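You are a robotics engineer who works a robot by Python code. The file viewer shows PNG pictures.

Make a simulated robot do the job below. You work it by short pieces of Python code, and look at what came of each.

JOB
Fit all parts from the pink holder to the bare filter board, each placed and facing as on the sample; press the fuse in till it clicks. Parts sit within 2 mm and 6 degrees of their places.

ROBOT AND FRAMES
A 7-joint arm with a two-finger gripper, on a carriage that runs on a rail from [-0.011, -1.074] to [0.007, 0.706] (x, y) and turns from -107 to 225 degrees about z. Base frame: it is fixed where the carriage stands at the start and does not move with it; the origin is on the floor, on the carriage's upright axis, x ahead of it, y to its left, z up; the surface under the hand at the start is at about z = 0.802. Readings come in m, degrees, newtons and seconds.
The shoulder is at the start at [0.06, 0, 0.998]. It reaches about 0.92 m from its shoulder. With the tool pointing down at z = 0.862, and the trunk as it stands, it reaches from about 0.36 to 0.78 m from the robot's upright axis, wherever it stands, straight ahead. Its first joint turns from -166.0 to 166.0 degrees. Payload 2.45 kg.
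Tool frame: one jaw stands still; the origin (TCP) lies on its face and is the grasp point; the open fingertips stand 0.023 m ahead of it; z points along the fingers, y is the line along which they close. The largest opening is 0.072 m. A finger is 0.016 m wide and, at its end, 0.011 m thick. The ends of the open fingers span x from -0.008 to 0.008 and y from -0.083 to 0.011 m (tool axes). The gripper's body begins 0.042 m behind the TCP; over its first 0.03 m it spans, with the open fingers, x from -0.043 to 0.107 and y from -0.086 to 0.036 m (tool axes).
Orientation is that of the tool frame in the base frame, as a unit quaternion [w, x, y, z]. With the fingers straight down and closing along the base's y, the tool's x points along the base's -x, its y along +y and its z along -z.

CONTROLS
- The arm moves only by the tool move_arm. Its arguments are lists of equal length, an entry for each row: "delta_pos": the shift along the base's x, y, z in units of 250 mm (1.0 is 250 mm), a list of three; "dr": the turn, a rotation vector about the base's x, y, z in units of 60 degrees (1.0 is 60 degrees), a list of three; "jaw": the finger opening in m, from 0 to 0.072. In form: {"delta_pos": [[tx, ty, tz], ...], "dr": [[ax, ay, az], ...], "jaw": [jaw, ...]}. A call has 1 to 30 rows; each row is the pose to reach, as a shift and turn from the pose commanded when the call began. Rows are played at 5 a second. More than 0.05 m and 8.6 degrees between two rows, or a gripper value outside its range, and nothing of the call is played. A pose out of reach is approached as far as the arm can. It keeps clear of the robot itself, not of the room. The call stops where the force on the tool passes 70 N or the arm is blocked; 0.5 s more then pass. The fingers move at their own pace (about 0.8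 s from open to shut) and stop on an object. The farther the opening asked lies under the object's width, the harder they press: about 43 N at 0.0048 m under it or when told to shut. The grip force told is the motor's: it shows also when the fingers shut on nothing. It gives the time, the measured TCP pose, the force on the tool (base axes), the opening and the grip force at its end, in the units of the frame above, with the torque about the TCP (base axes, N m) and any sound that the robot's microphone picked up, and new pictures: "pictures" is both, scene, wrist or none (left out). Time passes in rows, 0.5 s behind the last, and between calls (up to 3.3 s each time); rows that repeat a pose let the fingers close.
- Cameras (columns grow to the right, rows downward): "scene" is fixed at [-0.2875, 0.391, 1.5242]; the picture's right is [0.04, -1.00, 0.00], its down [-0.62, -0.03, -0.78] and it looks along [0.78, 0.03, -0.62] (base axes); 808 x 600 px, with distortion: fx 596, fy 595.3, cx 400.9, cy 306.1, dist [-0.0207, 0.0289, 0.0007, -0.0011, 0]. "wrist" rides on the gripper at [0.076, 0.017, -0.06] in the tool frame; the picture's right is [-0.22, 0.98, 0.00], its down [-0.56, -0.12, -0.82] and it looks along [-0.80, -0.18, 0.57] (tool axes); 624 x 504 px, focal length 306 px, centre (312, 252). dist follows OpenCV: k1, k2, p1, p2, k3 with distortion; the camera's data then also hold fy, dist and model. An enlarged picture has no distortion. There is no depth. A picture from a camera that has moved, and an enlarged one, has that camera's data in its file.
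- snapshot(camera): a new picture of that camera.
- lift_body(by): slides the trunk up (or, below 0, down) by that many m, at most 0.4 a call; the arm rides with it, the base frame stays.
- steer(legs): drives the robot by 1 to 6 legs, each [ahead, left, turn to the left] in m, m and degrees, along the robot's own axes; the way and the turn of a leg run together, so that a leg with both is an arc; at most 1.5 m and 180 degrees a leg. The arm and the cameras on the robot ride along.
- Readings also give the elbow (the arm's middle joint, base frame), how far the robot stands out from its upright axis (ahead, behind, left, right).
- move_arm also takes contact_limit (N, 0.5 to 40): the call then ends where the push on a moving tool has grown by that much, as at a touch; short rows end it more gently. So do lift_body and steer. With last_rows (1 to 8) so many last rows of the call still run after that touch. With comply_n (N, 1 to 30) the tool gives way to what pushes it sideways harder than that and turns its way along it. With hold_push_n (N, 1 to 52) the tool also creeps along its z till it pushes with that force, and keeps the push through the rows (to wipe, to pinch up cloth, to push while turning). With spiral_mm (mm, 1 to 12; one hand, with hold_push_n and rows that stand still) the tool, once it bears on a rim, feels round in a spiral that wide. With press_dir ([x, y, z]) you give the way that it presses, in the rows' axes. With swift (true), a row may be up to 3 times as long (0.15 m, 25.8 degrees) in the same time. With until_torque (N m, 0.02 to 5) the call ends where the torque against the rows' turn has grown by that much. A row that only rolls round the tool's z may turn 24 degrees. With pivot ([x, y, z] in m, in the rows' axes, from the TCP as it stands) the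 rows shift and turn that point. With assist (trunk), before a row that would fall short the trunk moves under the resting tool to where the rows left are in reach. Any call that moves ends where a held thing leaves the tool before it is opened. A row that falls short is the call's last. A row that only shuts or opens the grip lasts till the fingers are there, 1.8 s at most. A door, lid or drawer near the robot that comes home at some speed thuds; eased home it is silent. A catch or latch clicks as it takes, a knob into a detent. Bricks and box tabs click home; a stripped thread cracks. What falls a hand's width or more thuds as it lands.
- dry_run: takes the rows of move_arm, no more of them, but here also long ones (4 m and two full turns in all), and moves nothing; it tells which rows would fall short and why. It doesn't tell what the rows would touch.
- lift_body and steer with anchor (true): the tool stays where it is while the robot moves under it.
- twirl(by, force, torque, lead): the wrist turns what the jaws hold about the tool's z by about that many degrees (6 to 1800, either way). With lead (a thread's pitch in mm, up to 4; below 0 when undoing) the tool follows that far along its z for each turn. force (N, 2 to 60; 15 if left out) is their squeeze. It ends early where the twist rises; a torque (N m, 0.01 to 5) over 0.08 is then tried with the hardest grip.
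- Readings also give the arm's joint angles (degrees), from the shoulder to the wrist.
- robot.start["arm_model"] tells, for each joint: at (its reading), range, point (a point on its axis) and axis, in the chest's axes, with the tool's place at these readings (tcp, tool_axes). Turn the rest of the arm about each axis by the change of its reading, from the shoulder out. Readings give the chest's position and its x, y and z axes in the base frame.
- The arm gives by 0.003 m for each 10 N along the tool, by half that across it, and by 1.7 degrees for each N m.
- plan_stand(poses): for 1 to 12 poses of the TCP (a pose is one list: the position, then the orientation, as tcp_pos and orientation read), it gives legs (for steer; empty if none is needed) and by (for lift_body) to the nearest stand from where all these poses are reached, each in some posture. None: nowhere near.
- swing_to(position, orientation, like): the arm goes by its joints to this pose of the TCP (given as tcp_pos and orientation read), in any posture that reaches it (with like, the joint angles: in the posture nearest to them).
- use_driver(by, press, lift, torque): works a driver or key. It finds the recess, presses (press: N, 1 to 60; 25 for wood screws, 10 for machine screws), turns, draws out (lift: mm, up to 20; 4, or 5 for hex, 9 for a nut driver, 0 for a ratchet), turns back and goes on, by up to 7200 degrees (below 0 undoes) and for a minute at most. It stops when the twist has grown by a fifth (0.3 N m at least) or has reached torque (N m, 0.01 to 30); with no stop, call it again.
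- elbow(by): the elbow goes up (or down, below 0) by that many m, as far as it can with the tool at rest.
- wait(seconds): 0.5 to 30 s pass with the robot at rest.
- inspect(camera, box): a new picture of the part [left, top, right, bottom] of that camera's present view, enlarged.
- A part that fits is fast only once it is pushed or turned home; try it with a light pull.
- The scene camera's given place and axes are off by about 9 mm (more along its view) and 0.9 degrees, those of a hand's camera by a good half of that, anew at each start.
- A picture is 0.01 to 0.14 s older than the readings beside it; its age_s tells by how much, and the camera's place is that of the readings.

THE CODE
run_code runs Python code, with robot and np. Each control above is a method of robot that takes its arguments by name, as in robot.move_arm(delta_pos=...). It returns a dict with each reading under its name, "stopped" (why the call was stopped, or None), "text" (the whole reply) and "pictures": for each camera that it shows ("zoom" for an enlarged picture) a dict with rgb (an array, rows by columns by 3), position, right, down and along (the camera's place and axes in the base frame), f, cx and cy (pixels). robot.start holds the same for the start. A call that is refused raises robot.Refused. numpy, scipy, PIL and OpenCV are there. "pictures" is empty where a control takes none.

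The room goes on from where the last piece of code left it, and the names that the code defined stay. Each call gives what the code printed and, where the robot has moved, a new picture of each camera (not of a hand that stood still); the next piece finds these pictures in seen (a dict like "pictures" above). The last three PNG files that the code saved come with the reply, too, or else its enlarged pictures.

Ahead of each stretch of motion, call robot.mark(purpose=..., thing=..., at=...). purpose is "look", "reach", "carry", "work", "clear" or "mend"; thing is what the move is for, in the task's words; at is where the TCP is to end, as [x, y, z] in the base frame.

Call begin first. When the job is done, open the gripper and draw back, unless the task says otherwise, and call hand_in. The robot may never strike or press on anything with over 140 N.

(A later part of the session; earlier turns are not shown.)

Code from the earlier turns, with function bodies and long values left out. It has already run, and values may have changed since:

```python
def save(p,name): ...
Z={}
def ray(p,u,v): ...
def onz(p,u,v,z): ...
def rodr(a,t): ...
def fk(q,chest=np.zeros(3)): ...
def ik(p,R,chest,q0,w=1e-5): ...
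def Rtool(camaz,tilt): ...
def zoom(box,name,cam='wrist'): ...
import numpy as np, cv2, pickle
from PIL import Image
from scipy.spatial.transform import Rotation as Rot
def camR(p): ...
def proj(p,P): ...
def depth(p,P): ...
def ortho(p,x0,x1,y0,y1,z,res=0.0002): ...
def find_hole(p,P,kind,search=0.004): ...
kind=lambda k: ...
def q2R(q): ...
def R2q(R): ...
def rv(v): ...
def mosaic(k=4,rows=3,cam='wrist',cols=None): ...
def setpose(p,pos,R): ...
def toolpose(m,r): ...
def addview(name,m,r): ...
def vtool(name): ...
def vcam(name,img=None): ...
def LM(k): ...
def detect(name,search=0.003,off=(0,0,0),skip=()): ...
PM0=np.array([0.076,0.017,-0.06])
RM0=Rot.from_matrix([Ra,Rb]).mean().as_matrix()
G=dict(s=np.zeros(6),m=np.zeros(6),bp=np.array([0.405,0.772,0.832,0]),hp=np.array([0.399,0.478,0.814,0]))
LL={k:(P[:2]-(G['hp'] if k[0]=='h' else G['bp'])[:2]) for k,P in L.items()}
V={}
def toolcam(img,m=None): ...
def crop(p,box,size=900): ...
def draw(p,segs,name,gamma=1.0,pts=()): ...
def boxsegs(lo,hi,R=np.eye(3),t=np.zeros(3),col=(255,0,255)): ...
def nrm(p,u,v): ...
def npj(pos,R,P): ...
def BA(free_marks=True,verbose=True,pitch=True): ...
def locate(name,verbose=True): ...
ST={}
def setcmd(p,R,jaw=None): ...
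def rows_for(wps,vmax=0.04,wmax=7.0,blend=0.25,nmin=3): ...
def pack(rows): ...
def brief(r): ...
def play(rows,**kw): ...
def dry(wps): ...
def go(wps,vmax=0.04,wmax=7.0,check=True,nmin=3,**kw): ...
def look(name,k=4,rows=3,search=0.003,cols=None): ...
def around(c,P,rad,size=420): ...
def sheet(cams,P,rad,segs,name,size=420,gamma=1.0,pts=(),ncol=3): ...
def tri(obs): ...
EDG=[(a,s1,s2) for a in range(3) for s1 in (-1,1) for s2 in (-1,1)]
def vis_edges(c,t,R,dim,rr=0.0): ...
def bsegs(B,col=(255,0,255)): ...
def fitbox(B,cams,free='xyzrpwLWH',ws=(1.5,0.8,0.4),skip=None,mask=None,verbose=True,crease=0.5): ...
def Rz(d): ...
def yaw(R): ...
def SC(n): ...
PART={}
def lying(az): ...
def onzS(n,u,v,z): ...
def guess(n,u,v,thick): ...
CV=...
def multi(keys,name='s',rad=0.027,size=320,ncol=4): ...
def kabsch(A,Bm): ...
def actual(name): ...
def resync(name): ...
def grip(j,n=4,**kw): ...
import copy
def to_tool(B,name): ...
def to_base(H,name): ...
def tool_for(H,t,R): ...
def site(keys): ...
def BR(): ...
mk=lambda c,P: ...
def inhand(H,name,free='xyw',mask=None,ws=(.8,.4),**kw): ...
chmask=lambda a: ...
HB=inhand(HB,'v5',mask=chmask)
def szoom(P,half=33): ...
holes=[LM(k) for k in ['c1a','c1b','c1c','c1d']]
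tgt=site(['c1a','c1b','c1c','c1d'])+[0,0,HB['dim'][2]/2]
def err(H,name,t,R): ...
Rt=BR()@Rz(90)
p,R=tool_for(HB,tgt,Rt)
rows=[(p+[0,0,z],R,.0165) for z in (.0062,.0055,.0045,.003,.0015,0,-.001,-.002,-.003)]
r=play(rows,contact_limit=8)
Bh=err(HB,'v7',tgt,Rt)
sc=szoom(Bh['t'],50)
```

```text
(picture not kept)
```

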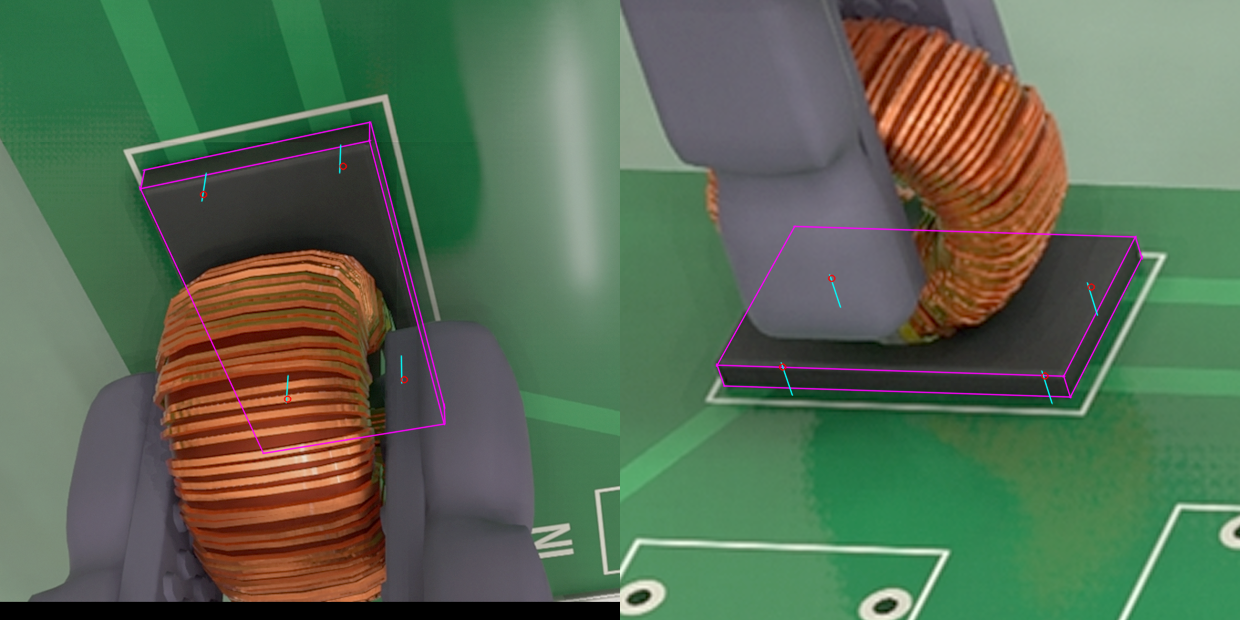

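```python
PLACED={'ch1':dict(t=tgt.copy(),R=Rt.copy(),dim=HB['dim'].copy())}
def gboxes(j):
    Rc=rv(G['m'][3:])@RM0; pc=PM0+G['m'][:3]
    I=np.eye(3)
    def bx(lo,hi): lo,hi=np.array(lo),np.array(hi); return ((lo+hi)/2,I,hi-lo)
    out=dict(f0=bx([-.008,0,.005],[.008,.011,.023]),f1=bx([-.008,0,-.042],[.008,.0135,.005]),m0=bx([-.008,-j-.011,.005],[.008,-j,.023]),m1=bx([-.008,-j-.0135,-.042],[.008,-j,.005]),
      body=bx([-.025,-.086,-.072],[.025,.036,-.042]),cam=(pc-Rc[:,2]*.0135,Rc,np.array([.03,.03,.027])),disk=bx([-.043,-.043,-.115],[.043,.043,-.070]))
    return out
tp,tR=vtool('v7')
segs=[]
for k,(t,R,d) in gboxes(.0192).items():
    segs+=[(a,b) for a,b,_ in boxsegs(-d/2,d/2,tR@R,tR@t+tp)]
sc=szoom(tp+[0,-.02,.05],60)
a=draw(around(sc,tp+[0,-.02,.05],.10,640),segs,None)
g=vcam('S',Z['g']); tp0=np.array([0.3607,0.0273,1.1192]); tR0=Rtool(180,0); segs=[]
for k,(t,R,d) in gboxes(.0717).items():
    segs+=[(a_,b_) for a_,b_,_ in boxsegs(-d/2,d/2,tR0@R,tR0@t+tp0)]
b=draw(around(g,tp0+[-.02,-.02,.04],.085,640),segs,None)
Image.fromarray(np.hstack([a[:639,:639],b[:639,:639]])).save('s.png')
```

```text
at 17 s; pictures: s.png
```

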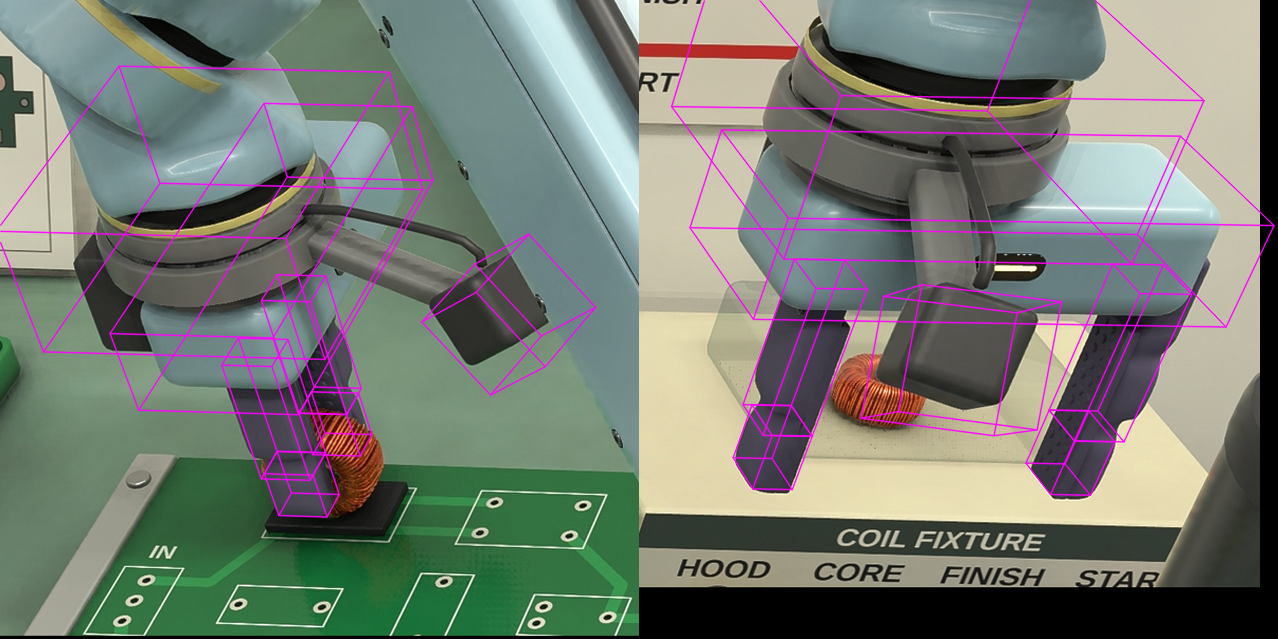

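```python
for k in ('res','x2b','y2b','y2a','t2'): 
    CV[k]=[vcam('S',c) if abs(c['position'][0]+.29)<.02 else vcam('v1' if abs(c['position'][0]-.285)<.02 else 'v2') for c in CV[k]]
for k in ('x2a','rec','t1','ch2'): 
    CV[k]=[vcam('S',c) if abs(c['position'][0]+.29)<.02 else vcam('v1' if abs(c['position'][0]-.285)<.02 else 'v2') for c in CV[k]]
for k in ('res','t2','x2a','rec','y2a'): CV[k].append(vcam('v3'))
for k in CV:
    PART[k]['t']=PART[k]['t']+[0,0.001,-0.001]
    print(k,end=' '); fitbox(PART[k],CV[k],dict(x2a='xyzrpw',t1='xyzrpwLWH',ch2='xyzw').get(k,'xyzwLWH'),ws=(1.2,.5,.3))
hc=vcam('S',Z['holder']); bc=vcam('S',Z['board']); zt=G['hp'][2]
HR=rv([0,0,G['hp'][3]])
for u,v in [(68,425),(642,447),(136,190),(642,207)]: P=onz(hc,u,v,zt); print('holder corner',P,HR.T@(P-G['hp'][:3])*1e3)
wa=vcam('v1',Z['w1a']); sa=vcam('S',Z['a'])
P,e=tri([(sa,363,184),(wa,306,375)]); print('rail top back right',P,e,BR().T@(P-G['bp'][:3])*1e3)
P,e=tri([(sa,301,184),(wa,371,360)]); print('rail top back left',P,e,BR().T@(P-G['bp'][:3])*1e3)
P,e=tri([(sa,312,223),(wa,359,299)]); print('screw',P,e,BR().T@(P-G['bp'][:3])*1e3)
P,e=tri([(sa,298,115),(wa,373,434)]); print('elco top',P,e); ELT=P
P,e=tri([(sa,265,98),(wa,407,452)]); print('elco stripe',P,e,np.degrees(np.arctan2(*(P-ELT)[[1,0]])))
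for u,v in [(17,374),(48,375),(594,399),(624,400),(160,149),(187,150)]: P=onz(bc,u,v,0.8347); print('rail',BR().T@(P-G['bp'][:3])*1e3)
cs=sheet([SC('br'),vcam('v1'),vcam('v2')],ELT-[0,0,.018],0.032,[(ELT,ELT-[0,0,.04])],'s',gamma=.7)
```

```text
res n 472 med mm 0.063 t [0.5793 0.4637 0.8047] dim [28.2  10.95 24.4 ] X [ 0.088 -0.996  0.   ] Z [0.996 0.088 0.   ]
x2b n 288 med mm 0.028 t [0.3133 0.4046 0.8061] dim [31.84 14.81 24.9 ] X [-0.841  0.542  0.   ] Z [-0.542 -0.841  0.   ]
y2b n 193 med mm 0.035 t [0.412  0.3368 0.8044] dim [18.59 11.79 17.75] X [ 0.837 -0.548  0.   ] Z [0.548 0.837 0.   ]
y2a n 189 med mm 0.064 t [0.4248 0.6507 0.8053] dim [19.03 10.89 18.54] X [ 0.049 -0.999  0.   ] Z [0.999 0.049 0.   ]
t2 n 442 med mm 0.050 t [0.5188 0.4914 0.807 ] dim [28.66 16.59 21.68] X [-0.938 -0.347  0.   ] Z [ 0.347 -0.938  0.   ]
x2a n 330 med mm 0.074 t [0.3228 0.5462 0.8118] dim [31.65 14.73 24.75] X [ 0.07  -0.998 -0.004] Z [0.841 0.057 0.539]
rec n 378 med mm 0.048 t [0.3033 0.6485 0.816 ] dim [28.76 15.61 24.61] X [0.884 0.467 0.004] Z [-0.006  0.002  1.   ]
t1 n 228 med mm 0.059 t [0.4758 0.6451 0.8169] dim [28.7  17.04 21.82] X [-0.01  -0.554  0.832] Z [-0.014  0.832  0.554]
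ch2 n 267 med mm 0.079 t [0.4549 0.3167 0.805 ] dim [39.51 23.62  3.32] X [-0.393  0.919  0.   ] Z [0. 0. 1.]
holder corner [0.337  0.6183 0.8107] [-79.957  131.9467   0.    ]
holder corner [0.334  0.3585 0.8107] [ -79.6964 -127.9042   -0.    ]
holder corner [0.4967 0.6162 0.8107] [ 79.7195 131.829    0.    ]
holder corner [0.4933 0.3567 0.8107] [  79.6624 -127.6708    0.    ]
rail top back right [0.4864 0.6627 0.8352] 0.0004307769621127715 [  68.8447 -123.894     2.4964]
rail top back left [0.4864 0.6757 0.8348] 0.00047418084108722877 [  68.6513 -110.95      2.1542]
screw [0.472  0.6693 0.8367] 0.000210316689918161 [  54.3028 -117.5359    4.0126]
elco top [0.4994 0.6777 0.842 ] 0.00013782352690409904
elco stripe [0.5057 0.6865 0.8411] 0.00014439852066290234 53.92058689252915
rail [-69.2512 122.3407   2.0052]
rail [-69.1569 109.7034   2.0052]
rail [ -70.8923 -111.4377    2.0052]
rail [ -70.8183 -123.3796    2.0052]
rail [ 68.1079 121.7351   2.0052]
rail [ 68.0369 109.4464   2.0052]
at 17 s; pictures: s.png
```

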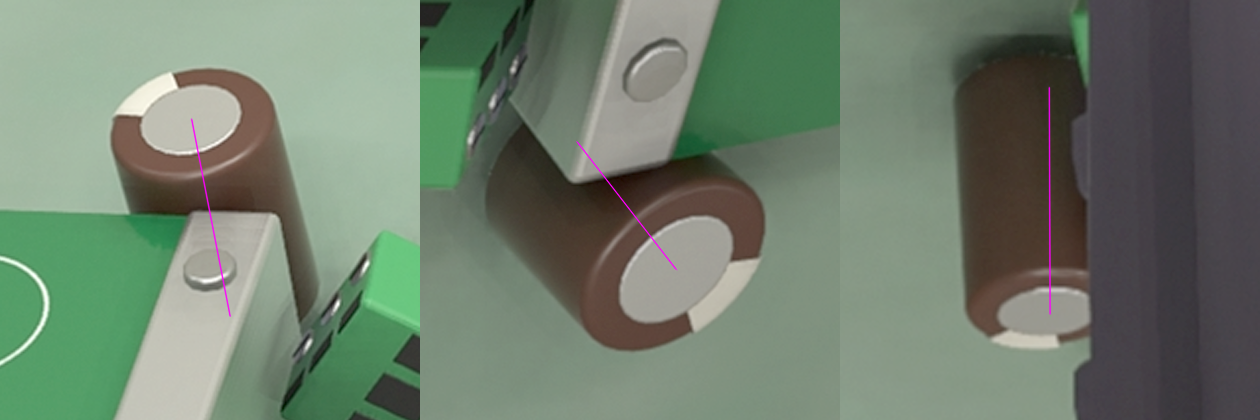

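```python
lib5=r'''
def bx(lo,hi,R=np.eye(3),t=np.zeros(3)): lo,hi=np.array(lo,float),np.array(hi,float); return (R@((lo+hi)/2)+t,R,hi-lo)
def gboxes(j):
    return dict(f0=bx([-.008,0,.005],[.008,.011,.023]),f1=bx([-.0085,0,-.042],[.0085,.0135,.005]),m0=bx([-.008,-j-.011,.005],[.008,-j,.023]),m1=bx([-.0085,-j-.0135,-.042],[.0085,-j,.005]),
      body=bx([-.022,-.086,-.072],[.022,.036,-.042]),motor=bx([-.043,-.075,-.08],[-.02,.02,-.045]),cam=(PM0-RM0[:,2]*.013,RM0,np.array([.029,.029,.028])),disk=bx([-.043,-.043,-.115],[.043,.043,-.070]),
      wrist=bx([-.065,-.065,-.24],[.065,.065,-.115]))
def bpts(b,step=.002):
    t,R,d=b; out=[]
    for a,s1,s2 in EDG:
        n=int(min(150,max(2,d[a]/step+1))); p=np.zeros((n,3)); p[:,a]=np.linspace(-d[a]/2,d[a]/2,n); p[:,(a+1)%3]=s1*d[(a+1)%3]/2; p[:,(a+2)%3]=s2*d[(a+2)%3]/2; out.append(p)
    return np.vstack(out)@R.T+t
def sdf(b,P):
    t,R,d=b; q=np.abs((P-t)@R)-d/2; return np.linalg.norm(np.maximum(q,0),axis=1)+np.minimum(q.max(1),0)
def bdist(a,b):
    d=sdf(b,a[0][None])[0]-np.linalg.norm(a[2])/2
    if d>0.03: return d
    return min(sdf(b,bpts(a)).min(),sdf(a,bpts(b)).min())
def pboxes(k,B):
    o={k:(B['t'],B['R'],B['dim'])}
    if k.startswith('ch'): o[k+'ring']=bx([-.0185,-.01,0],[.0185,.01,.0375],B['R'],B['t'])
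    return o
def world(skip=()):
    HR=rv([0,0,G['hp'][3]]); h=G['hp'][:3]; b=G['bp'][:3]; zt=h[2]-.012
    o=dict(table=bx([.279,-.5,.7],[.85,1.4,zt]),holder=bx([-.080,-.128,-.012],[.080,.132,0],HR,h),board=bx([-.07,-.112,-.006],[.069,.111,0],BR(),b),
      railR=bx([-.071,-.124,-.034],[.069,-.111,.0025],BR(),b),railL=bx([-.07,.1095,-.034],[.069,.1225,.0025],BR(),b),
      sample=bx([.615,.555,.79],[.80,.87,.95]),tester=bx([.62,-.03,.79],[.83,.265,.92]),wall=bx([.84,-1,.7],[1,1.5,2]),
      cradle=bx([-.060,-.112,0],[-.043,-.074,.009],HR,h),clips=bx([-.054,.046,0],[-.036,.092,.013],BR(),b),trays=bx([.33,.93,.79],[.56,1.15,.83]))
    for k,B in list(PART.items())+list(PLACED.items()):
        if k not in skip: o.update(pboxes(k,B))
    return o
def clear(p,R,j,skip=(),held=None,n=4,W=None):
    W=world(skip) if W is None else W; g=gboxes(j)
    if held is not None: g.update(pboxes('held' if held['dim'][2]>.005 else 'chheld',held))
    res=[]
    for gk,(t,Rb,d) in g.items():
        a=(R@t+p,R@Rb,d)
        for wk,b in W.items(): res.append((round(bdist(a,b)*1e3,1),gk,wk))
    res.sort(); seen_=set(); out=[]
    for x in res:
        if x[2] not in seen_ or x[1][:2] not in ('f0','f1','m0','m1') and (x[1],x[2]) not in seen_: out.append(x); seen_.add(x[2]); seen_.add((x[1],x[2]))
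    return [(float(a),b,c) for a,b,c in out[:n]]
def pathclear(wps,skip=(),held=None,first=0,last=0):
    rows=rows_for(wps,.012,3); W=world(skip); best={}
    for i,(p,R,j) in enumerate(rows[first:len(rows)-last]):
        for d,a,b in clear(p,R,j,held=held,W=W,n=3):
            if (a,b) not in best or d<best[(a,b)][0]: best[(a,b)]=(d,i+first)
    print('path',len(rows),sorted([(v[0],k,v[1]) for k,v in best.items()])[:5])
def end_grasp(B,tilt,tipY,tipZ,gap=0.0):
    """grip by the end faces; tilt: lean of the hand toward the printed face; tip centre at part Y, height over the bottom"""
    Rl=Rtool(270,tilt)  # in part axes: tool y = -X
    tip=np.array([-B['dim'][0]/2-gap,tipY,-B['dim'][2]/2+tipZ])
    return B['R']@(tip-.023*Rl[:,2])+B['t'],B['R']@Rl
def azt(R):
    y=R[:,1]; h=np.cross(y,[0,0,-1.]); h/=np.linalg.norm(h); return round(np.degrees(np.arctan2(h[1],h[0]))%360,1),round(np.degrees(np.arctan2(-R[:,2]@h,-R[2,2])),1),round(np.degrees(np.arcsin(y[2])),1)
'''
open('lib5.py','w').write(lib5); exec(lib5)
del PART['ch1']
PART['el']=dict(t=np.array([0.5005,0.677,0.8225]),R=Rz(0),dim=np.array([.024,.024,.038]))
P=onz(vcam('S',Z['f']),358,290,G['hp'][2]+.005); a=onz(vcam('S',Z['f']),312,205,G['hp'][2]+.005); b=onz(vcam('S',Z['f']),406,388,G['hp'][2]+.005); print(P,a,b)
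PART['fuse']=dict(t=(a+b)/2,R=Rz(np.degrees(np.arctan2(*(a-b)[[1,0]]))),dim=np.array([.038,.0105,.0105]))
def target(keys,yawd,dim): return dict(t=site(keys)+[0,0,dim[2]/2],R=BR()@Rz(yawd),dim=dim)
TG=dict(x2a=(['x2a','x2b'],0),x2b=(['x1a','x1b'],-90),res=(['ra','rb'],-90),y2b=(['y1a','y1b'],0),y2a=(['y2a','y2b'],0),t2=(['o1','o3'],0))
for k,(ks,yw) in TG.items():
    B=PART[k]; tl=35 if k=='x2a' else 38
    tY=min(0,B['dim'][1]/2-.0083); 
    p,R=end_grasp(B,tl,tY,.008,.0012); print(k,'pick',p,azt(R),clear(p,R,B['dim'][0]+.003,skip=[k]))
    p,R=end_grasp(target(ks,yw,B['dim']),tl,tY,.008,.0012); print('    put',p,azt(R),clear(p,R,B['dim'][0]+.003,skip=[k]))
```

```text
[0.4644 0.5782 0.8157] [0.4805 0.5868 0.8157] [0.4462 0.5691 0.8157]
x2a pick [0.3262 0.5635 0.8316] (np.float64(184.0), np.float64(-22.4), np.float64(0.2)) [(5.7, 'm0', 'holder'), (8.5, 'm0', 'table'), (39.4, 'motor', 'fuse'), (41.6, 'disk', 'holder')]
    put [0.402  0.7726 0.8595] (np.float64(269.3), np.float64(35.0), np.float64(0.0)) [(3.4, 'f0', 'board'), (13.7, 'cam', 'railR'), (16.2, 'cam', 'board'), (22.8, 'm0', 'ch1ring')]
x2b pick [0.3202 0.3838 0.8212] (np.float64(57.2), np.float64(-52.0), np.float64(-0.0)) [(-4.6, 'f0', 'holder'), (2.1, 'f0', 'table'), (12.2, 'f0', 'cradle'), (16.4, 'motor', 'table')]
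    put [0.405  0.8529 0.8588] (np.float64(179.3), np.float64(38.0), np.float64(0.0)) [(3.1, 'f0', 'board'), (16.1, 'f1', 'clips'), (29.3, 'f0', 'ch1'), (29.6, 'f0', 'ch1ring')]
res pick [0.5919 0.4802 0.8217] (np.float64(185.1), np.float64(-52.0), np.float64(-0.0)) [(-8.8, 'wrist', 'sample'), (2.6, 'f0', 'table'), (14.2, 'wrist', 'wall'), (16.9, 'motor', 'table')]
    put [0.3566 0.8116 0.8588] (np.float64(179.3), np.float64(38.0), np.float64(0.0)) [(3.1, 'f0', 'board'), (11.7, 'f0', 'clips'), (35.9, 'f0', 'table'), (38.5, 'body', 'table')]
y2b pick [0.4126 0.357  0.8209] (np.float64(236.8), np.float64(-52.0), np.float64(-0.0)) [(-2.7, 'f0', 'holder'), (1.4, 'm1', 'ch2ring'), (1.8, 'f0', 'table'), (1.8, 'm0', 'ch2')]
    put [0.362  0.7337 0.8588] (np.float64(269.3), np.float64(38.0), np.float64(0.0)) [(3.1, 'f0', 'board'), (21.4, 'cam', 'rec'), (27.7, 'cam', 'railR'), (31.3, 'cam', 'holder')]
y2a pick [0.4411 0.6622 0.8223] (np.float64(182.8), np.float64(-52.0), np.float64(-0.0)) [(-42.4, 'wrist', 'sample'), (-11.0, 'motor', 'el'), (-7.6, 'body', 'el'), (-6.3, 'f0', 'railR')]
    put [0.3622 0.6965 0.8588] (np.float64(269.3), np.float64(38.0), np.float64(0.0)) [(3.1, 'f0', 'board'), (21.3, 'f1', 'railR'), (23.9, 'cam', 'x2a'), (31.3, 'cam', 'holder')]
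t2 pick [0.5386 0.4825 0.8212] (np.float64(110.3), np.float64(-52.0), np.float64(-0.0)) [(-2.9, 'm0', 'holder'), (2.0, 'f0', 'table'), (3.1, 'wrist', 'tester'), (4.3, 'motor', 'holder')]
    put [0.4023 0.6775 0.8588] (np.float64(269.3), np.float64(38.0), np.float64(0.0)) [(3.1, 'f0', 'board'), (7.2, 'f0', 'railR'), (31.3, 'cam', 'holder'), (31.7, 'm1', 'el')]
at 17 s; pictures: none, as the robot has not moved
```

```python
def release(name,jopen,up=0.04,side=0.0015,along=None):
    """waypoints: unload and open, step the fixed jaw off, draw back"""
    p,R=vtool(name); d=(ST['p']-ST['cmdoff'] if False else None)
    return p,R
pa,Ra_=vtool('v7')
# commanded pose lies 3 mm under the seated one
R=ST['R']; p=ST['p']+[0,0,0.003]
robot.mark(purpose='clear',thing='choke',at=(p+[0,0,.045]).tolist())
r=play([(p,R,.0225),(p+R[:,1]*.0008,R,.026),(p+R[:,1]*.0018+[0,0,.002],R,.027),(p+R[:,1]*.002+[0,0,.012],R,.027),(p+R[:,1]*.002+[0,0,.030],R,.027),(p+R[:,1]*.002+[0,0,.042],R,.028)])
B=PART['x2a']; pg,Rg=end_grasp(B,35,0,.0085,.003)
pre=pg-Rg[:,2]*.035
wps=[(np.array([0.40,0.72,0.935]),rv(0.45*Rot.from_matrix(Rg@ST['R'].T).as_rotvec())@ST['R'],.035),(pre-Rg[:,2]*.035,Rg,.04),(pre,Rg,.04)]
pathclear(wps)
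robot.mark(purpose='reach',thing='X2 capacitor',at=pg.tolist())
r=go(wps)
look('v8',search=0.003)
```

```text
t 18.9 tcp [0.4513, 0.833, 0.9177] off cmd mm [-1.8  0.5  3.8] deg [0.1 0.1 0.1] F [0.1, 0.7, -0.2] w 0.0285 gf 0.0 q [-45.8, 38.4, -1.0, 94.8, -13.9, 54.8, -59.7] stopped None
   extra {"joints allow a turn about the tool's z of": [340.0, -140.0]}
path 35 [(17.7, ('f0', 'x2a'), 34), (19.6, ('f0', 'ch1ring'), 0), (20.5, ('m0', 'ch1ring'), 1), (28.3, ('m0', 'holder'), 34), (31.0, ('body', 'x2a'), 34)]
dry: every row is in reach
t 22.7 tcp [0.3406, 0.5655, 0.8647] off cmd mm [ 0.3 -0.7  1.3] deg [ 0.1 -0.1 -0.2] F [-0.1, -0.5, -0.4] w 0.0406 gf 0.0 q [-36.0, 31.2, -20.2, 133.6, 10.4, 48.3, -21.1] stopped None
   extra {"joints allow a turn about the tool's z of": [320.0, -230.0]}
v8 15 holes; offset mm [-0.0304 -0.811   0.    ] sd [0.0375 0.2182 0.    ]
v8 15 rms mm 0.017 d [-0.12  0.93  0.37] [-0.02  0.08 -0.01]
at 23 s; pictures: scene, wrist, _.png
```

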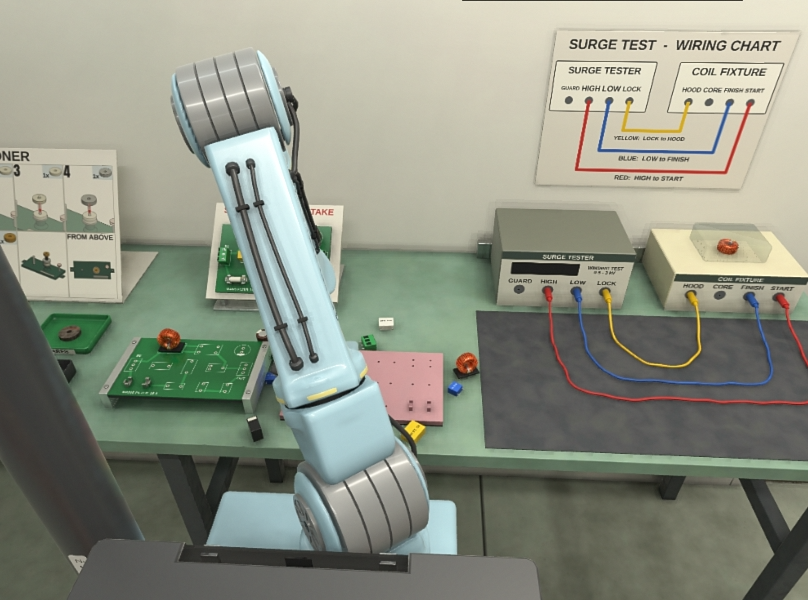

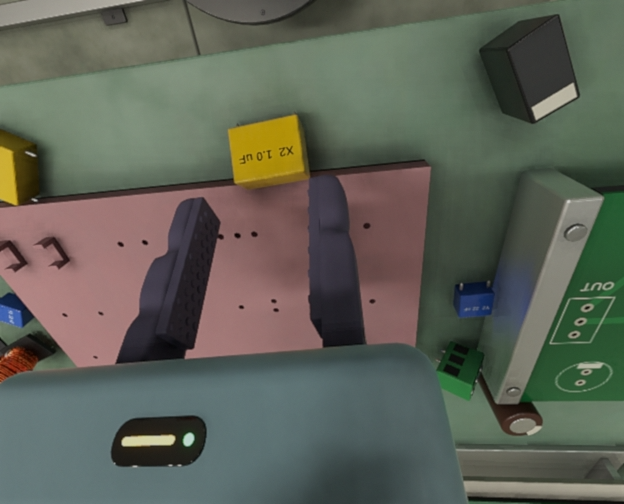

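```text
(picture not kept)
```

```python
detect('v8',0.002); BA(pitch=False)
def SZ(n): return vcam('S',Z[n])
B=PART['x2a']; B['dim']=np.array([.0318,.0148,.0249])
fitbox(B,[SZ('d'),vcam('v2'),vcam('v3'),vcam('v8')],'xyzrpwLWH',ws=(1.2,.5,.3))
sheet([SZ('d'),vcam('v3'),vcam('v8')],B['t'],0.028,bsegs(B),'s');
```

```text
v8 15 holes; offset mm [-0.0003  0.0032  0.    ] sd [0.0239 0.011  0.    ]
S rms mm 0.012392730455361748
v1 21 rms mm 0.006 d [ 0.07  0.47 -0.19] [ 0.04  0.01 -0.01]
v2 23 rms mm 0.007 d [0.32 0.17 0.22] [ 0.06  0.02 -0.07]
v3 18 rms mm 0.006 d [ 0.42 -0.18 -0.14] [ 0.01 -0.02  0.  ]
v4 5 rms mm 0.006 d [-0.45 -0.38  0.43] [0.02 0.03 0.04]
v5 9 rms mm 0.003 d [-1.11 -0.04 -0.39] [-0.04 -0.01  0.08]
v6 9 rms mm 0.005 d [ 0.3  -0.07 -0.43] [ 0.02 -0.    0.02]
v7 9 rms mm 0.005 d [ 0.57 -0.34  0.38] [-0.    0.02 -0.06]
v8 15 rms mm 0.007 d [-0.32  0.39  0.1 ] [-0.06  0.05  0.  ]
finger res mm [-0.8  0.1 -0.8  0.3 -0.8  0.4  0.3 -0.1  0.8  1.  -0.2 -0.5  1.   0. ]
mount [ 4.8217 -0.1835 -2.1098] [-0.6003 -0.0324 -0.4365] scene [-10.2965  -0.7912   3.2489] [ 0.4017 -0.7947  0.1886]
board [ 0.4183  0.7873  0.8327 -0.0107] holder [ 0.415   0.485   0.8106 -0.0107] [-0.031]
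n 539 med mm 0.049 t [0.3224 0.5459 0.8117] dim [31.94 15.03 24.82] X [ 0.07  -0.998  0.002] Z [0.835 0.06  0.547]
at 23 s; pictures: s.png
```

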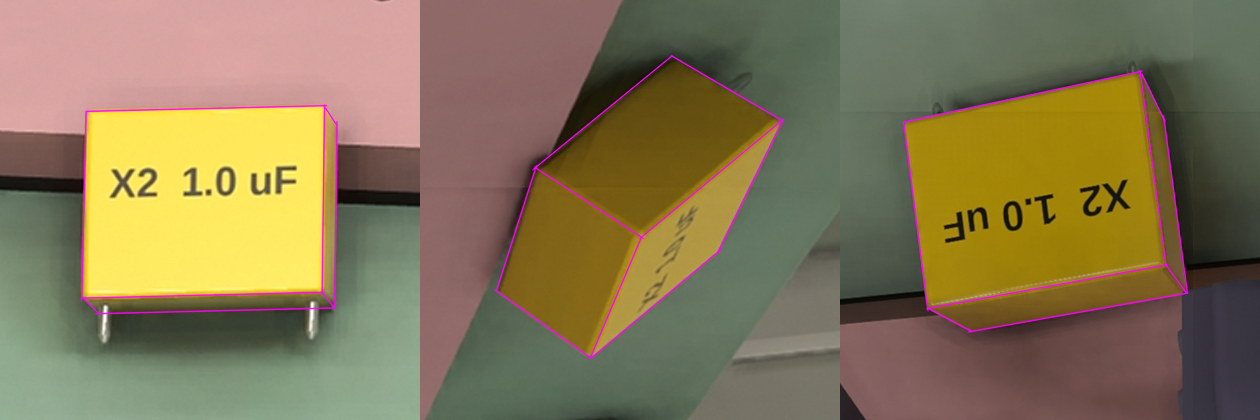

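```python
resync('v8')
pg,Rg=end_grasp(B,35,0,.0085,.0003)
y=Rg[:,1];z=Rg[:,2]
r=go([(pg-z*.02+y*.0025,Rg,.04),(pg-z*.003+y*.002,Rg,.04),(pg,Rg,.037)],vmax=0.012)
r=grip(.0278,2)
look('v9',rows=3)
HB=to_tool(B,'v9'); HB['pins']=[(-.01372,0),(.01372,0)]
Bh=to_base(HB,'v9'); sheet([vcam('v9')],Bh['t'],0.03,bsegs(Bh),'s',size=700,gamma=.8);
```

```text
resync mm [-0.53  0.39  0.32] deg [-0.02 -0.14 -0.11]
dry: every row is in reach
t 24.2 tcp [0.3276, 0.5618, 0.8315] off cmd mm [ 1.1 -0.7  0.6] deg [0.2 0.1 0. ] F [-0.2, 0.2, -0.6] w 0.0364 gf 0.2 q [-35.2, 35.3, -18.9, 136.8, 18.0, 40.4, -24.3] stopped None
   extra {"joints allow a turn about the tool's z of": [320.0, -230.0]}
t 25.4 tcp [0.3274, 0.5618, 0.8316] off cmd mm [ 0.9 -0.7  0.7] deg [0.3 0.1 0. ] F [-0.5, 0.9, -0.1] w 0.0312 gf 26.1 q [-35.2, 35.3, -18.9, 136.8, 18.0, 40.4, -24.3] stopped None
   extra {'mean force': [-0.24, -0.03, -0.14], "joints allow a turn about the tool's z of": [320.0, -230.0]}
v9 5 holes; offset mm [ 1.0809 -0.4295  0.    ] sd [0.0538 0.0702 0.    ]
v9 5 rms mm 0.008 d [-0.87  0.39 -0.18] [-0.02  0.01 -0.08]
at 25 s; pictures: scene, wrist, _.png, s.png
```

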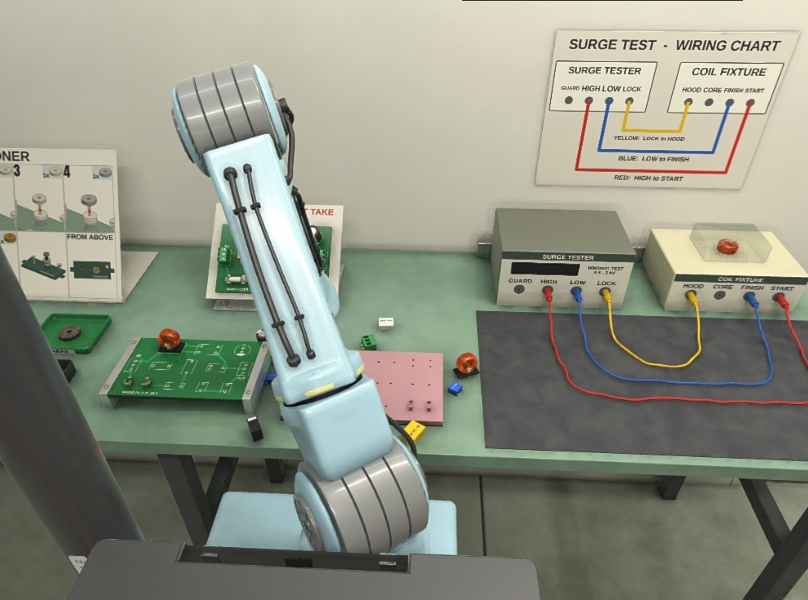

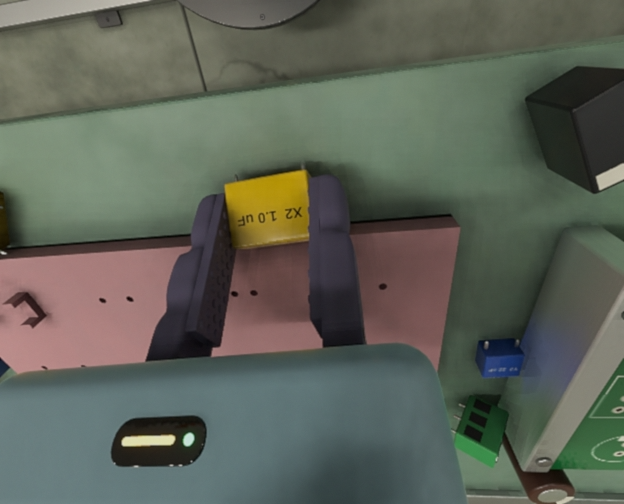

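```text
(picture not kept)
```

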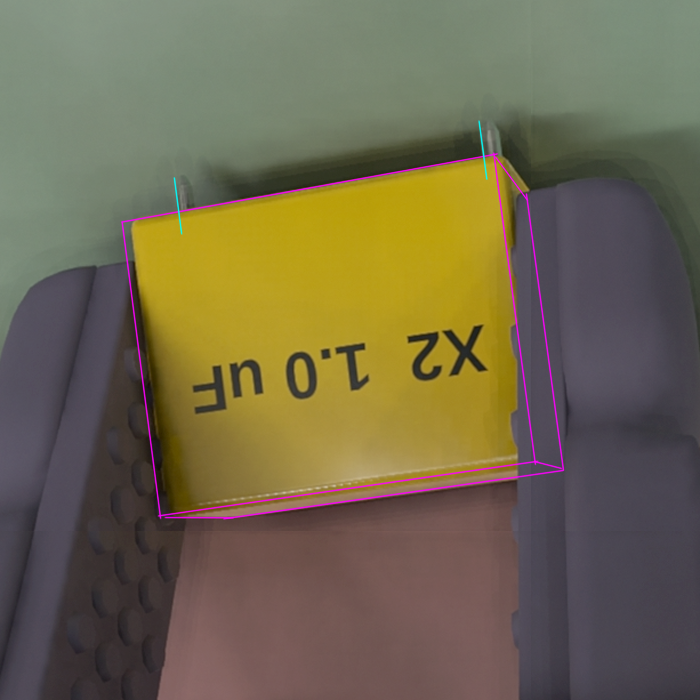

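```python
def slerp(Ra,Rb,u): return rv(u*Rot.from_matrix(Rb@Ra.T).as_rotvec())@Ra
def boxmask(H):
    return lambda a: a[0]<-H['dim'][0]/2+.0025 and a[2]>-H['dim'][2]/2+.005 or a[1]>0 and a[2]<0
HB=inhand(HB,'v9',free='xyzrpw',mask=boxmask(HB),ws=(1.2,.5,.3))
print(HB['t'],azt(HB['R'].T))
resync('v9')
T=target(['x2a','x2b'],0,HB['dim']); J=.0278
p,R=tool_for(HB,T['t']+[0,0,.014],T['R']); print(p,azt(R))
p0,R0_=ST['p'].copy(),ST['R'].copy()
wps=[(p0+[-.002,0,.03],R0_,J),([0.37,0.62,0.925],Rtool(215,0),J),(p+[0,-.03,.035],slerp(Rtool(215,0),R,.85),J),(p,R,J)]
pathclear(wps,skip=['x2a'],held=HB,first=2)
robot.mark(purpose='carry',thing='X2 capacitor',at=(p-[0,0,.014]).tolist())
r=go(wps)
look('v10')
```

```text
n 75 med mm 0.028 t [0.3213 0.5477 0.8142] dim [31.94 15.03 24.82] X [ 0.082 -0.996 -0.039] Z [0.865 0.051 0.499]
shift mm [-1.09  1.86  2.49] deg [2.11 3.31 0.73]
[-0.0012 -0.0144  0.0177] (np.float64(267.9), np.float64(38.1), np.float64(-0.4))
resync mm [-0.78 -0.07  0.19] deg [ 0.3   0.09 -0.01]
[0.4032 0.7751 0.8721] (np.float64(267.3), np.float64(38.1), np.float64(-0.4))
path 40 [(14.0, ('held', 'board'), 39), (20.3, ('cam', 'railR'), 39), (21.9, ('m0', 'holder'), 2), (22.8, ('held', 'holder'), 2), (23.0, ('m0', 'ch1ring'), 39)]
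dry: every row is in reach
t 29.4 tcp [0.4047, 0.7752, 0.8748] off cmd mm [1.5 0.1 2.7] deg [ 0.2 -0.5 -0.4] F [-0.8, -0.3, -0.9] w 0.0312 gf 25.9 q [5.7, 45.9, 50.8, 128.6, 27.0, -5.8, -84.1] stopped None
   extra {"joints allow a turn about the tool's z of": [310.0, -210.0]}
v10 5 holes; offset mm [0.5254 2.592  0.    ] sd [0.4211 0.1551 0.    ]
v10 5 rms mm 0.041 d [-0.21 -1.28 -0.69] [0.01 0.01 0.03]
at 29 s; pictures: scene, wrist, _.png
```

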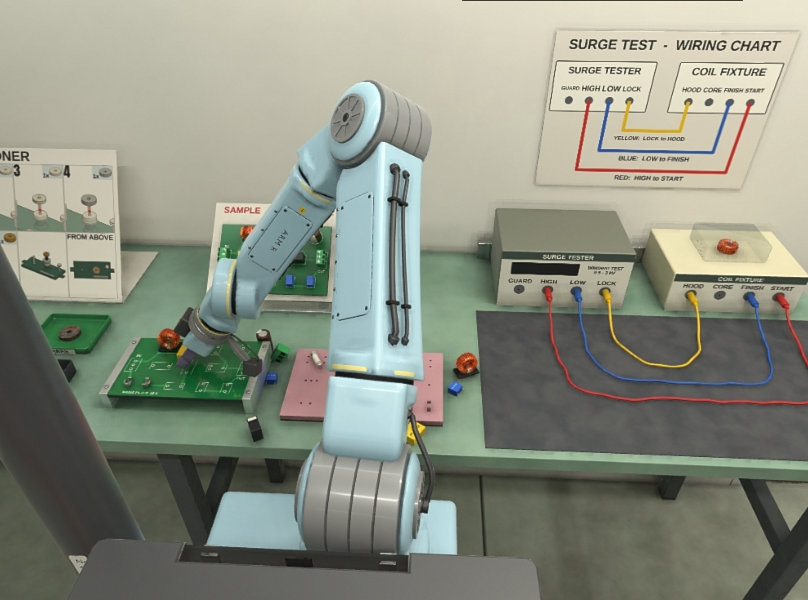

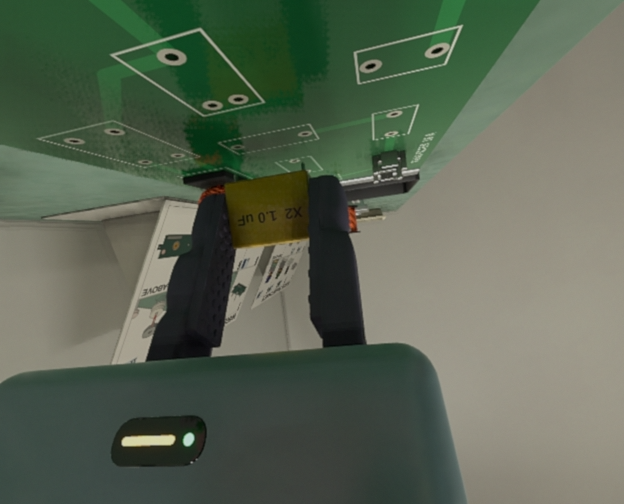

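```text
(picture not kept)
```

```python
detect('v10',0.002); locate('v10'); print(V['v10']['obs'].keys())
H0=to_tool(PART['x2a'],'v9'); H0['pins']=HB['pins']; H0['t']=H0['t']+[0,.0008,0]
Bh=to_base(HB,'v10'); B0=to_base(H0,'v10')
sc=szoom(Bh['t'],50)
holes=[LM(k) for k in LL if k[0]!='h']
sheet([vcam('v10'),sc],Bh['t']-[0,0,.01],0.035,lambda c:bsegs(Bh)(c)+bsegs(B0,(255,255,255))(c),'s',size=700,gamma=0.6,pts=holes);
```

```text
v10 13 holes; offset mm [-0.0788  0.0307  0.    ] sd [0.0754 0.0374 0.    ]
v10 13 rms mm 0.033 d [-0.2  -1.27 -0.7 ] [-0.02 -0.04 -0.09]
dict_keys(['r1', 'r2', 'r3', 'y1a', 'y1b', 'c2a', 'c2b', 'c2c', 'c2d', 'x2a', 'x2b', 'ra', 'rb'])
at 29 s; pictures: s.png
```

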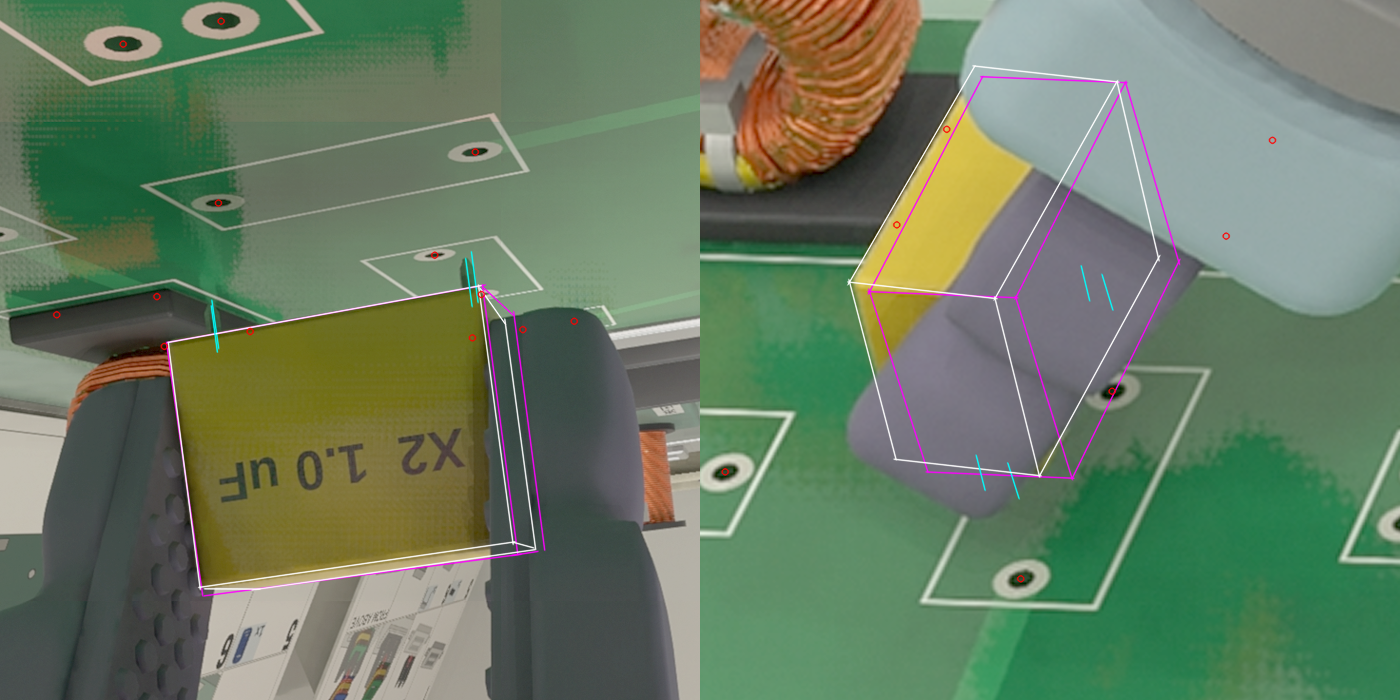

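```python
src=open('lib4.py').read()
src=src.replace("verbose=True,crease=0.5):","verbose=True,crease=0.5,sig=None):").replace("    idx=['xyzrpwLWH'.index(ch) for ch in free]\n","    idx=['xyzrpwLWH'.index(ch) for ch in free]; acc=np.zeros(len(idx))\n    sg=None if sig is None else np.array([s*1e-3 if ch not in 'rpw' else np.radians(s)*.015 for s,ch in zip(sig,free)])\n")
src=src.replace("return np.r_[r,x/0.02]","return np.r_[r,x/0.02] if sg is None else np.r_[r,np.repeat(0.07*(x+acc)/sg,60)]").replace("B['t'],B['R'],B['dim']=app(s.x)","B['t'],B['R'],B['dim']=app(s.x); acc=acc+s.x")
open('lib4.py','w').write(src); exec(src)
lib6=r'''
def intool(c,name):
    tp,tR=vtool(name); return setpose(c,tR.T@(c['position']-tp),tR.T@camR(c))
def hidden(c,P,j):
    """is tool-frame point P hidden from camera c (tool frame) by the gripper?"""
    d=c['position']-P; d=d/np.linalg.norm(d); S=P+np.arange(.0015,.09,.001)[:,None]*d
    return any(sdf(b,S).min()<.0007 for k,b in gboxes(j).items() if k!='cam')
def handfit(H,name,extra=(),j=None,sig=(.2,1.5,.2,1,.7,1),ws=(1.2,.5,.3),mask=None,**kw):
    j=ST['r']['grip_width'] if j is None else j; N=copy.deepcopy(H); cams=[intool(c,name) for c in [vcam(name)]+list(extra)]
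    fitbox(N,cams,'xyzrpw',ws=ws,sig=sig,mask=lambda c,P: hidden(c,P,j) or (mask is not None and mask(H['R'].T@(P-H['t']))),**kw)
    print('in-hand shift mm',np.round((N['t']-H['t'])*1e3,2),'deg',np.round(np.degrees(Rot.from_matrix(N['R']@H['R'].T).as_rotvec()),2)); return N
def pinerr(H,name,T):
    Bh=to_base(H,name); e=[]
    for p in H['pins']:
        tip=Bh['t']+Bh['R']@np.array([p[0],p[1],-H['dim'][2]/2-.005]); hole=T['t']+T['R']@np.array([p[0],p[1],-H['dim'][2]/2]); e.append(np.round((tip-hole)*1e3,2))
    print('pin tips - holes mm',*e,'| deg',np.round(np.degrees(Rot.from_matrix(Bh['R']@T['R'].T).as_rotvec()),2)); return Bh
def see(name,**kw):
    look(name,**kw); detect(name,0.0015); locate(name)
'''
open('lib6.py','w').write(lib6); exec(lib6)
HB=handfit(H0,'v10',[sc])
Bh=pinerr(HB,'v10',T)
resync('v10')
p,R=tool_for(HB,T['t']+[0,0,.0066],T['R'])
r=go([(p,R,J)],vmax=.008)
see('v11',rows=2); Bh=pinerr(HB,'v11',T)
sc=szoom(Bh['t'],50)
sheet([vcam('v11'),sc],Bh['t']-[0,0,.012],0.027,bsegs(Bh),'s',size=700,gamma=0.6,pts=holes);
```

```text
n 95 med mm 0.067 t [-0.003  -0.0157  0.0196] dim [31.94 15.03 24.82] X [ 0.001 -1.     0.   ] Z [-0.573 -0.    -0.819]
in-hand shift mm [ 0.04 -0.17 -0.03] deg [-0.3   0.05 -0.07]
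pin tips - holes mm [2.91 2.24 9.41] [2.86 0.99 9.86] | deg [ 3.21 -1.05 -2.58]
resync mm [ 0.87 -1.75  0.82] deg [ 0.11 -0.54 -0.48]
dry: every row is in reach
t 30.3 tcp [0.4029, 0.7735, 0.8662] off cmd mm [0.5 0.8 0.2] deg [-0.   0.1  0. ] F [-0.5, -1.0, 0.4] w 0.0312 gf 25.9 q [1.5, 44.3, 45.7, 126.7, 25.7, -0.1, -85.8] stopped None
   extra {"joints allow a turn about the tool's z of": [360.0, -270.0]}
v11 11 holes; offset mm [0.512  1.0743 0.    ] sd [0.4152 0.1765 0.    ]
v11 11 rms mm 0.033 d [-0.11 -0.27 -0.32] [ 0.08  0.06 -0.03]
v11 11 holes; offset mm [-0.0027  0.0008  0.    ] sd [0.042  0.0164 0.    ]
v11 11 rms mm 0.031 d [-0.1  -0.26 -0.32] [ 0.08  0.06 -0.03]
pin tips - holes mm [-0.01  0.86  0.46] [-0.01  0.88  0.35] | deg [0.11 0.21 0.04]
at 30 s; pictures: scene, wrist, _.png, s.png
```

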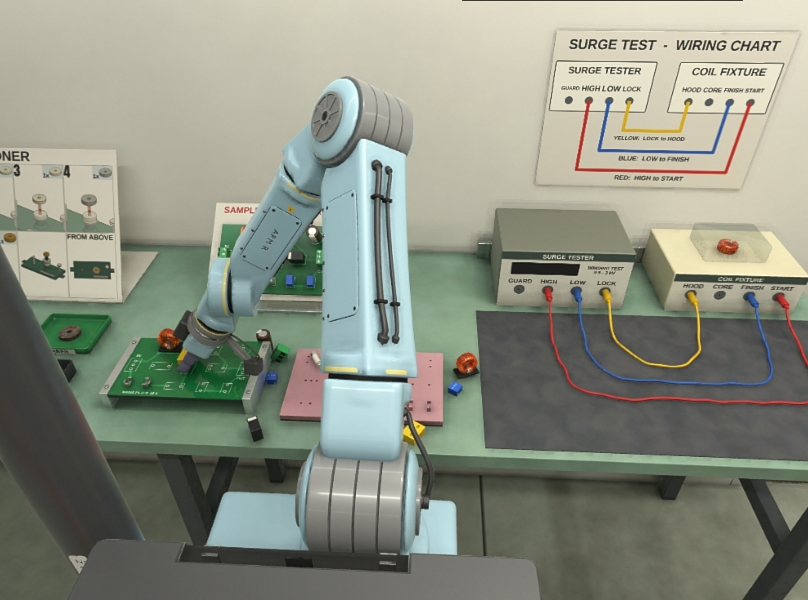

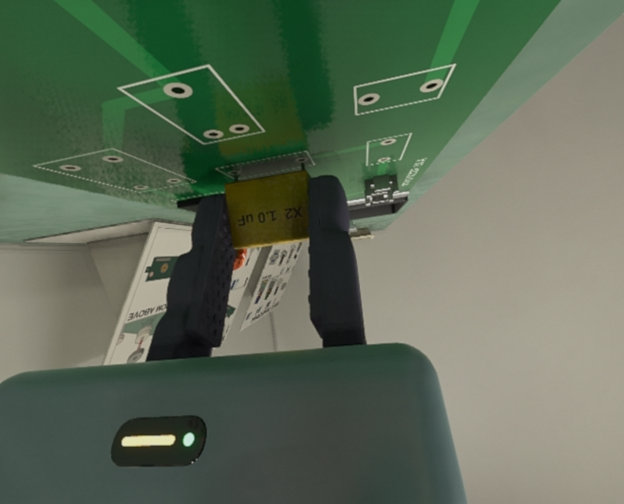

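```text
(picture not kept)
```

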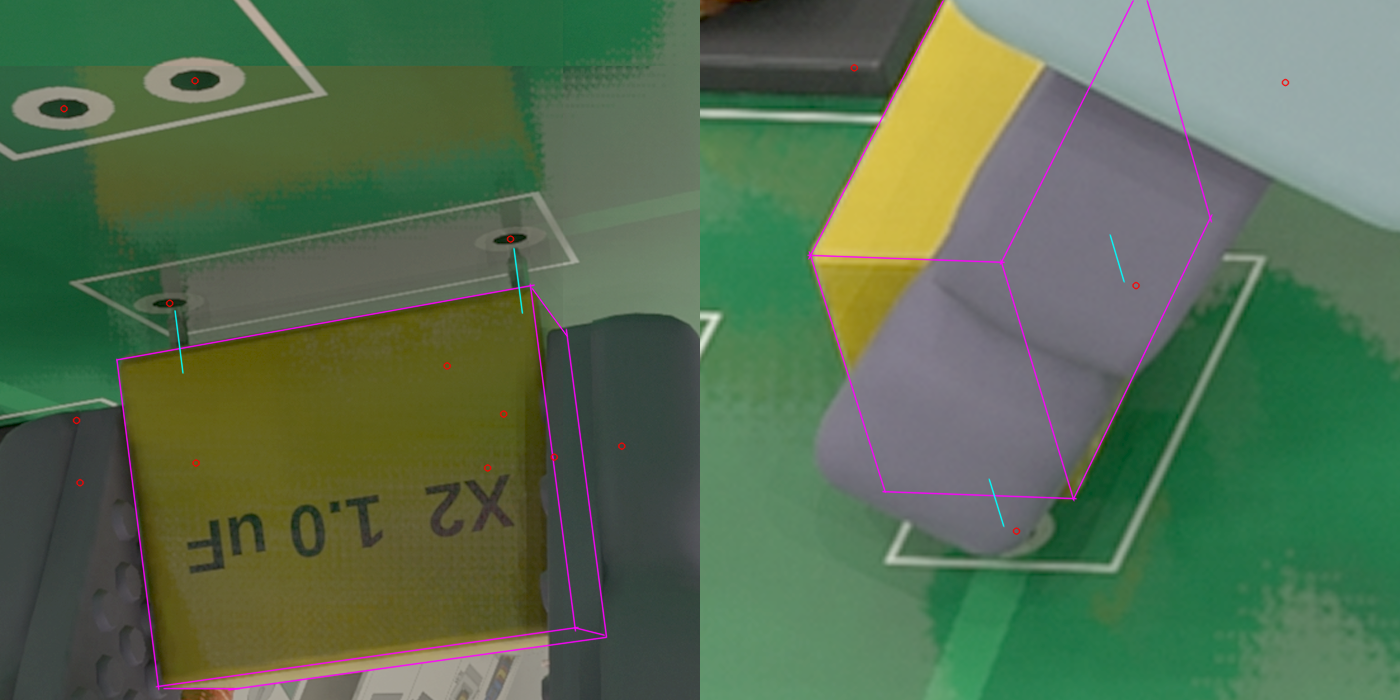

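```python
def seat(H,T,name,J,limit=6,over=.002,z0=None):
    resync(name); p,R=tool_for(H,T['t'],T['R']); z=(ST['p']-p)[2]
    zs=[z,z-.0006]+list(np.arange(z-.0016,-over,-.0013))+[-over]
    r=play([(p+[0,0,q],R,J) for q in zs],contact_limit=limit); return r
robot.mark(purpose='work',thing='X2 capacitor',at=tool_for(HB,T['t'],T['R'])[0].tolist())
r=seat(HB,T,'v11',J)
see('v12',rows=2); HB=handfit(HB,'v12',sig=(.3,.3,.3,1,2,1)); Bh=pinerr(HB,'v12',T)
sc=szoom(Bh['t'],50)
sheet([vcam('v12'),sc],Bh['t']-[0,0,.008],0.027,bsegs(Bh),'s',size=560,gamma=0.6,pts=holes);
```

```text
resync mm [ 0.12  0.79 -1.16] deg [0.11 0.21 0.04]
t 32.5 tcp [0.4021, 0.7742, 0.8607] off cmd mm [0. 0. 0.] deg [0. 0. 0.] F [0.2, -0.1, 1.2] w 0.0312 gf 25.7 q [1.6, 45.2, 45.7, 126.8, 25.5, -1.0, -85.6] stopped stopped in row 8: the force on the tool changed by as much as was asked; the commanded pose now lies on the row's line, as far along as the tool got
   extra {"joints allow a turn about the tool's z of": [360.0, -200.0], 'stopped in row 8': "the force on the tool changed by as much as was asked; the commanded pose now lies on the row's line, as far along as the tool got"}
v12 11 holes; offset mm [0.3975 1.3744 0.    ] sd [0.3158 0.1492 0.    ]
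v12 11 rms mm 0.036 d [-0.13 -0.66 -0.24] [ 0.02  0.   -0.05]
v12 11 holes; offset mm [0.002  0.0019 0.    ] sd [0.0451 0.0223 0.    ]
v12 11 rms mm 0.032 d [-0.12 -0.66 -0.25] [ 0.02  0.   -0.04]
n 44 med mm 0.055 t [-0.003  -0.0157  0.0195] dim [31.94 15.03 24.82] X [ 0.    -1.     0.001] Z [-0.585 -0.001 -0.811]
in-hand shift mm [-0.03  0.04 -0.07] deg [-0.03  0.85 -0.01]
pin tips - holes mm [-0.34  0.46 -4.62] [-0.34  0.5  -4.72] | deg [-0.71  0.22  0.09]
at 32 s; pictures: scene, wrist, _.png, s.png
```

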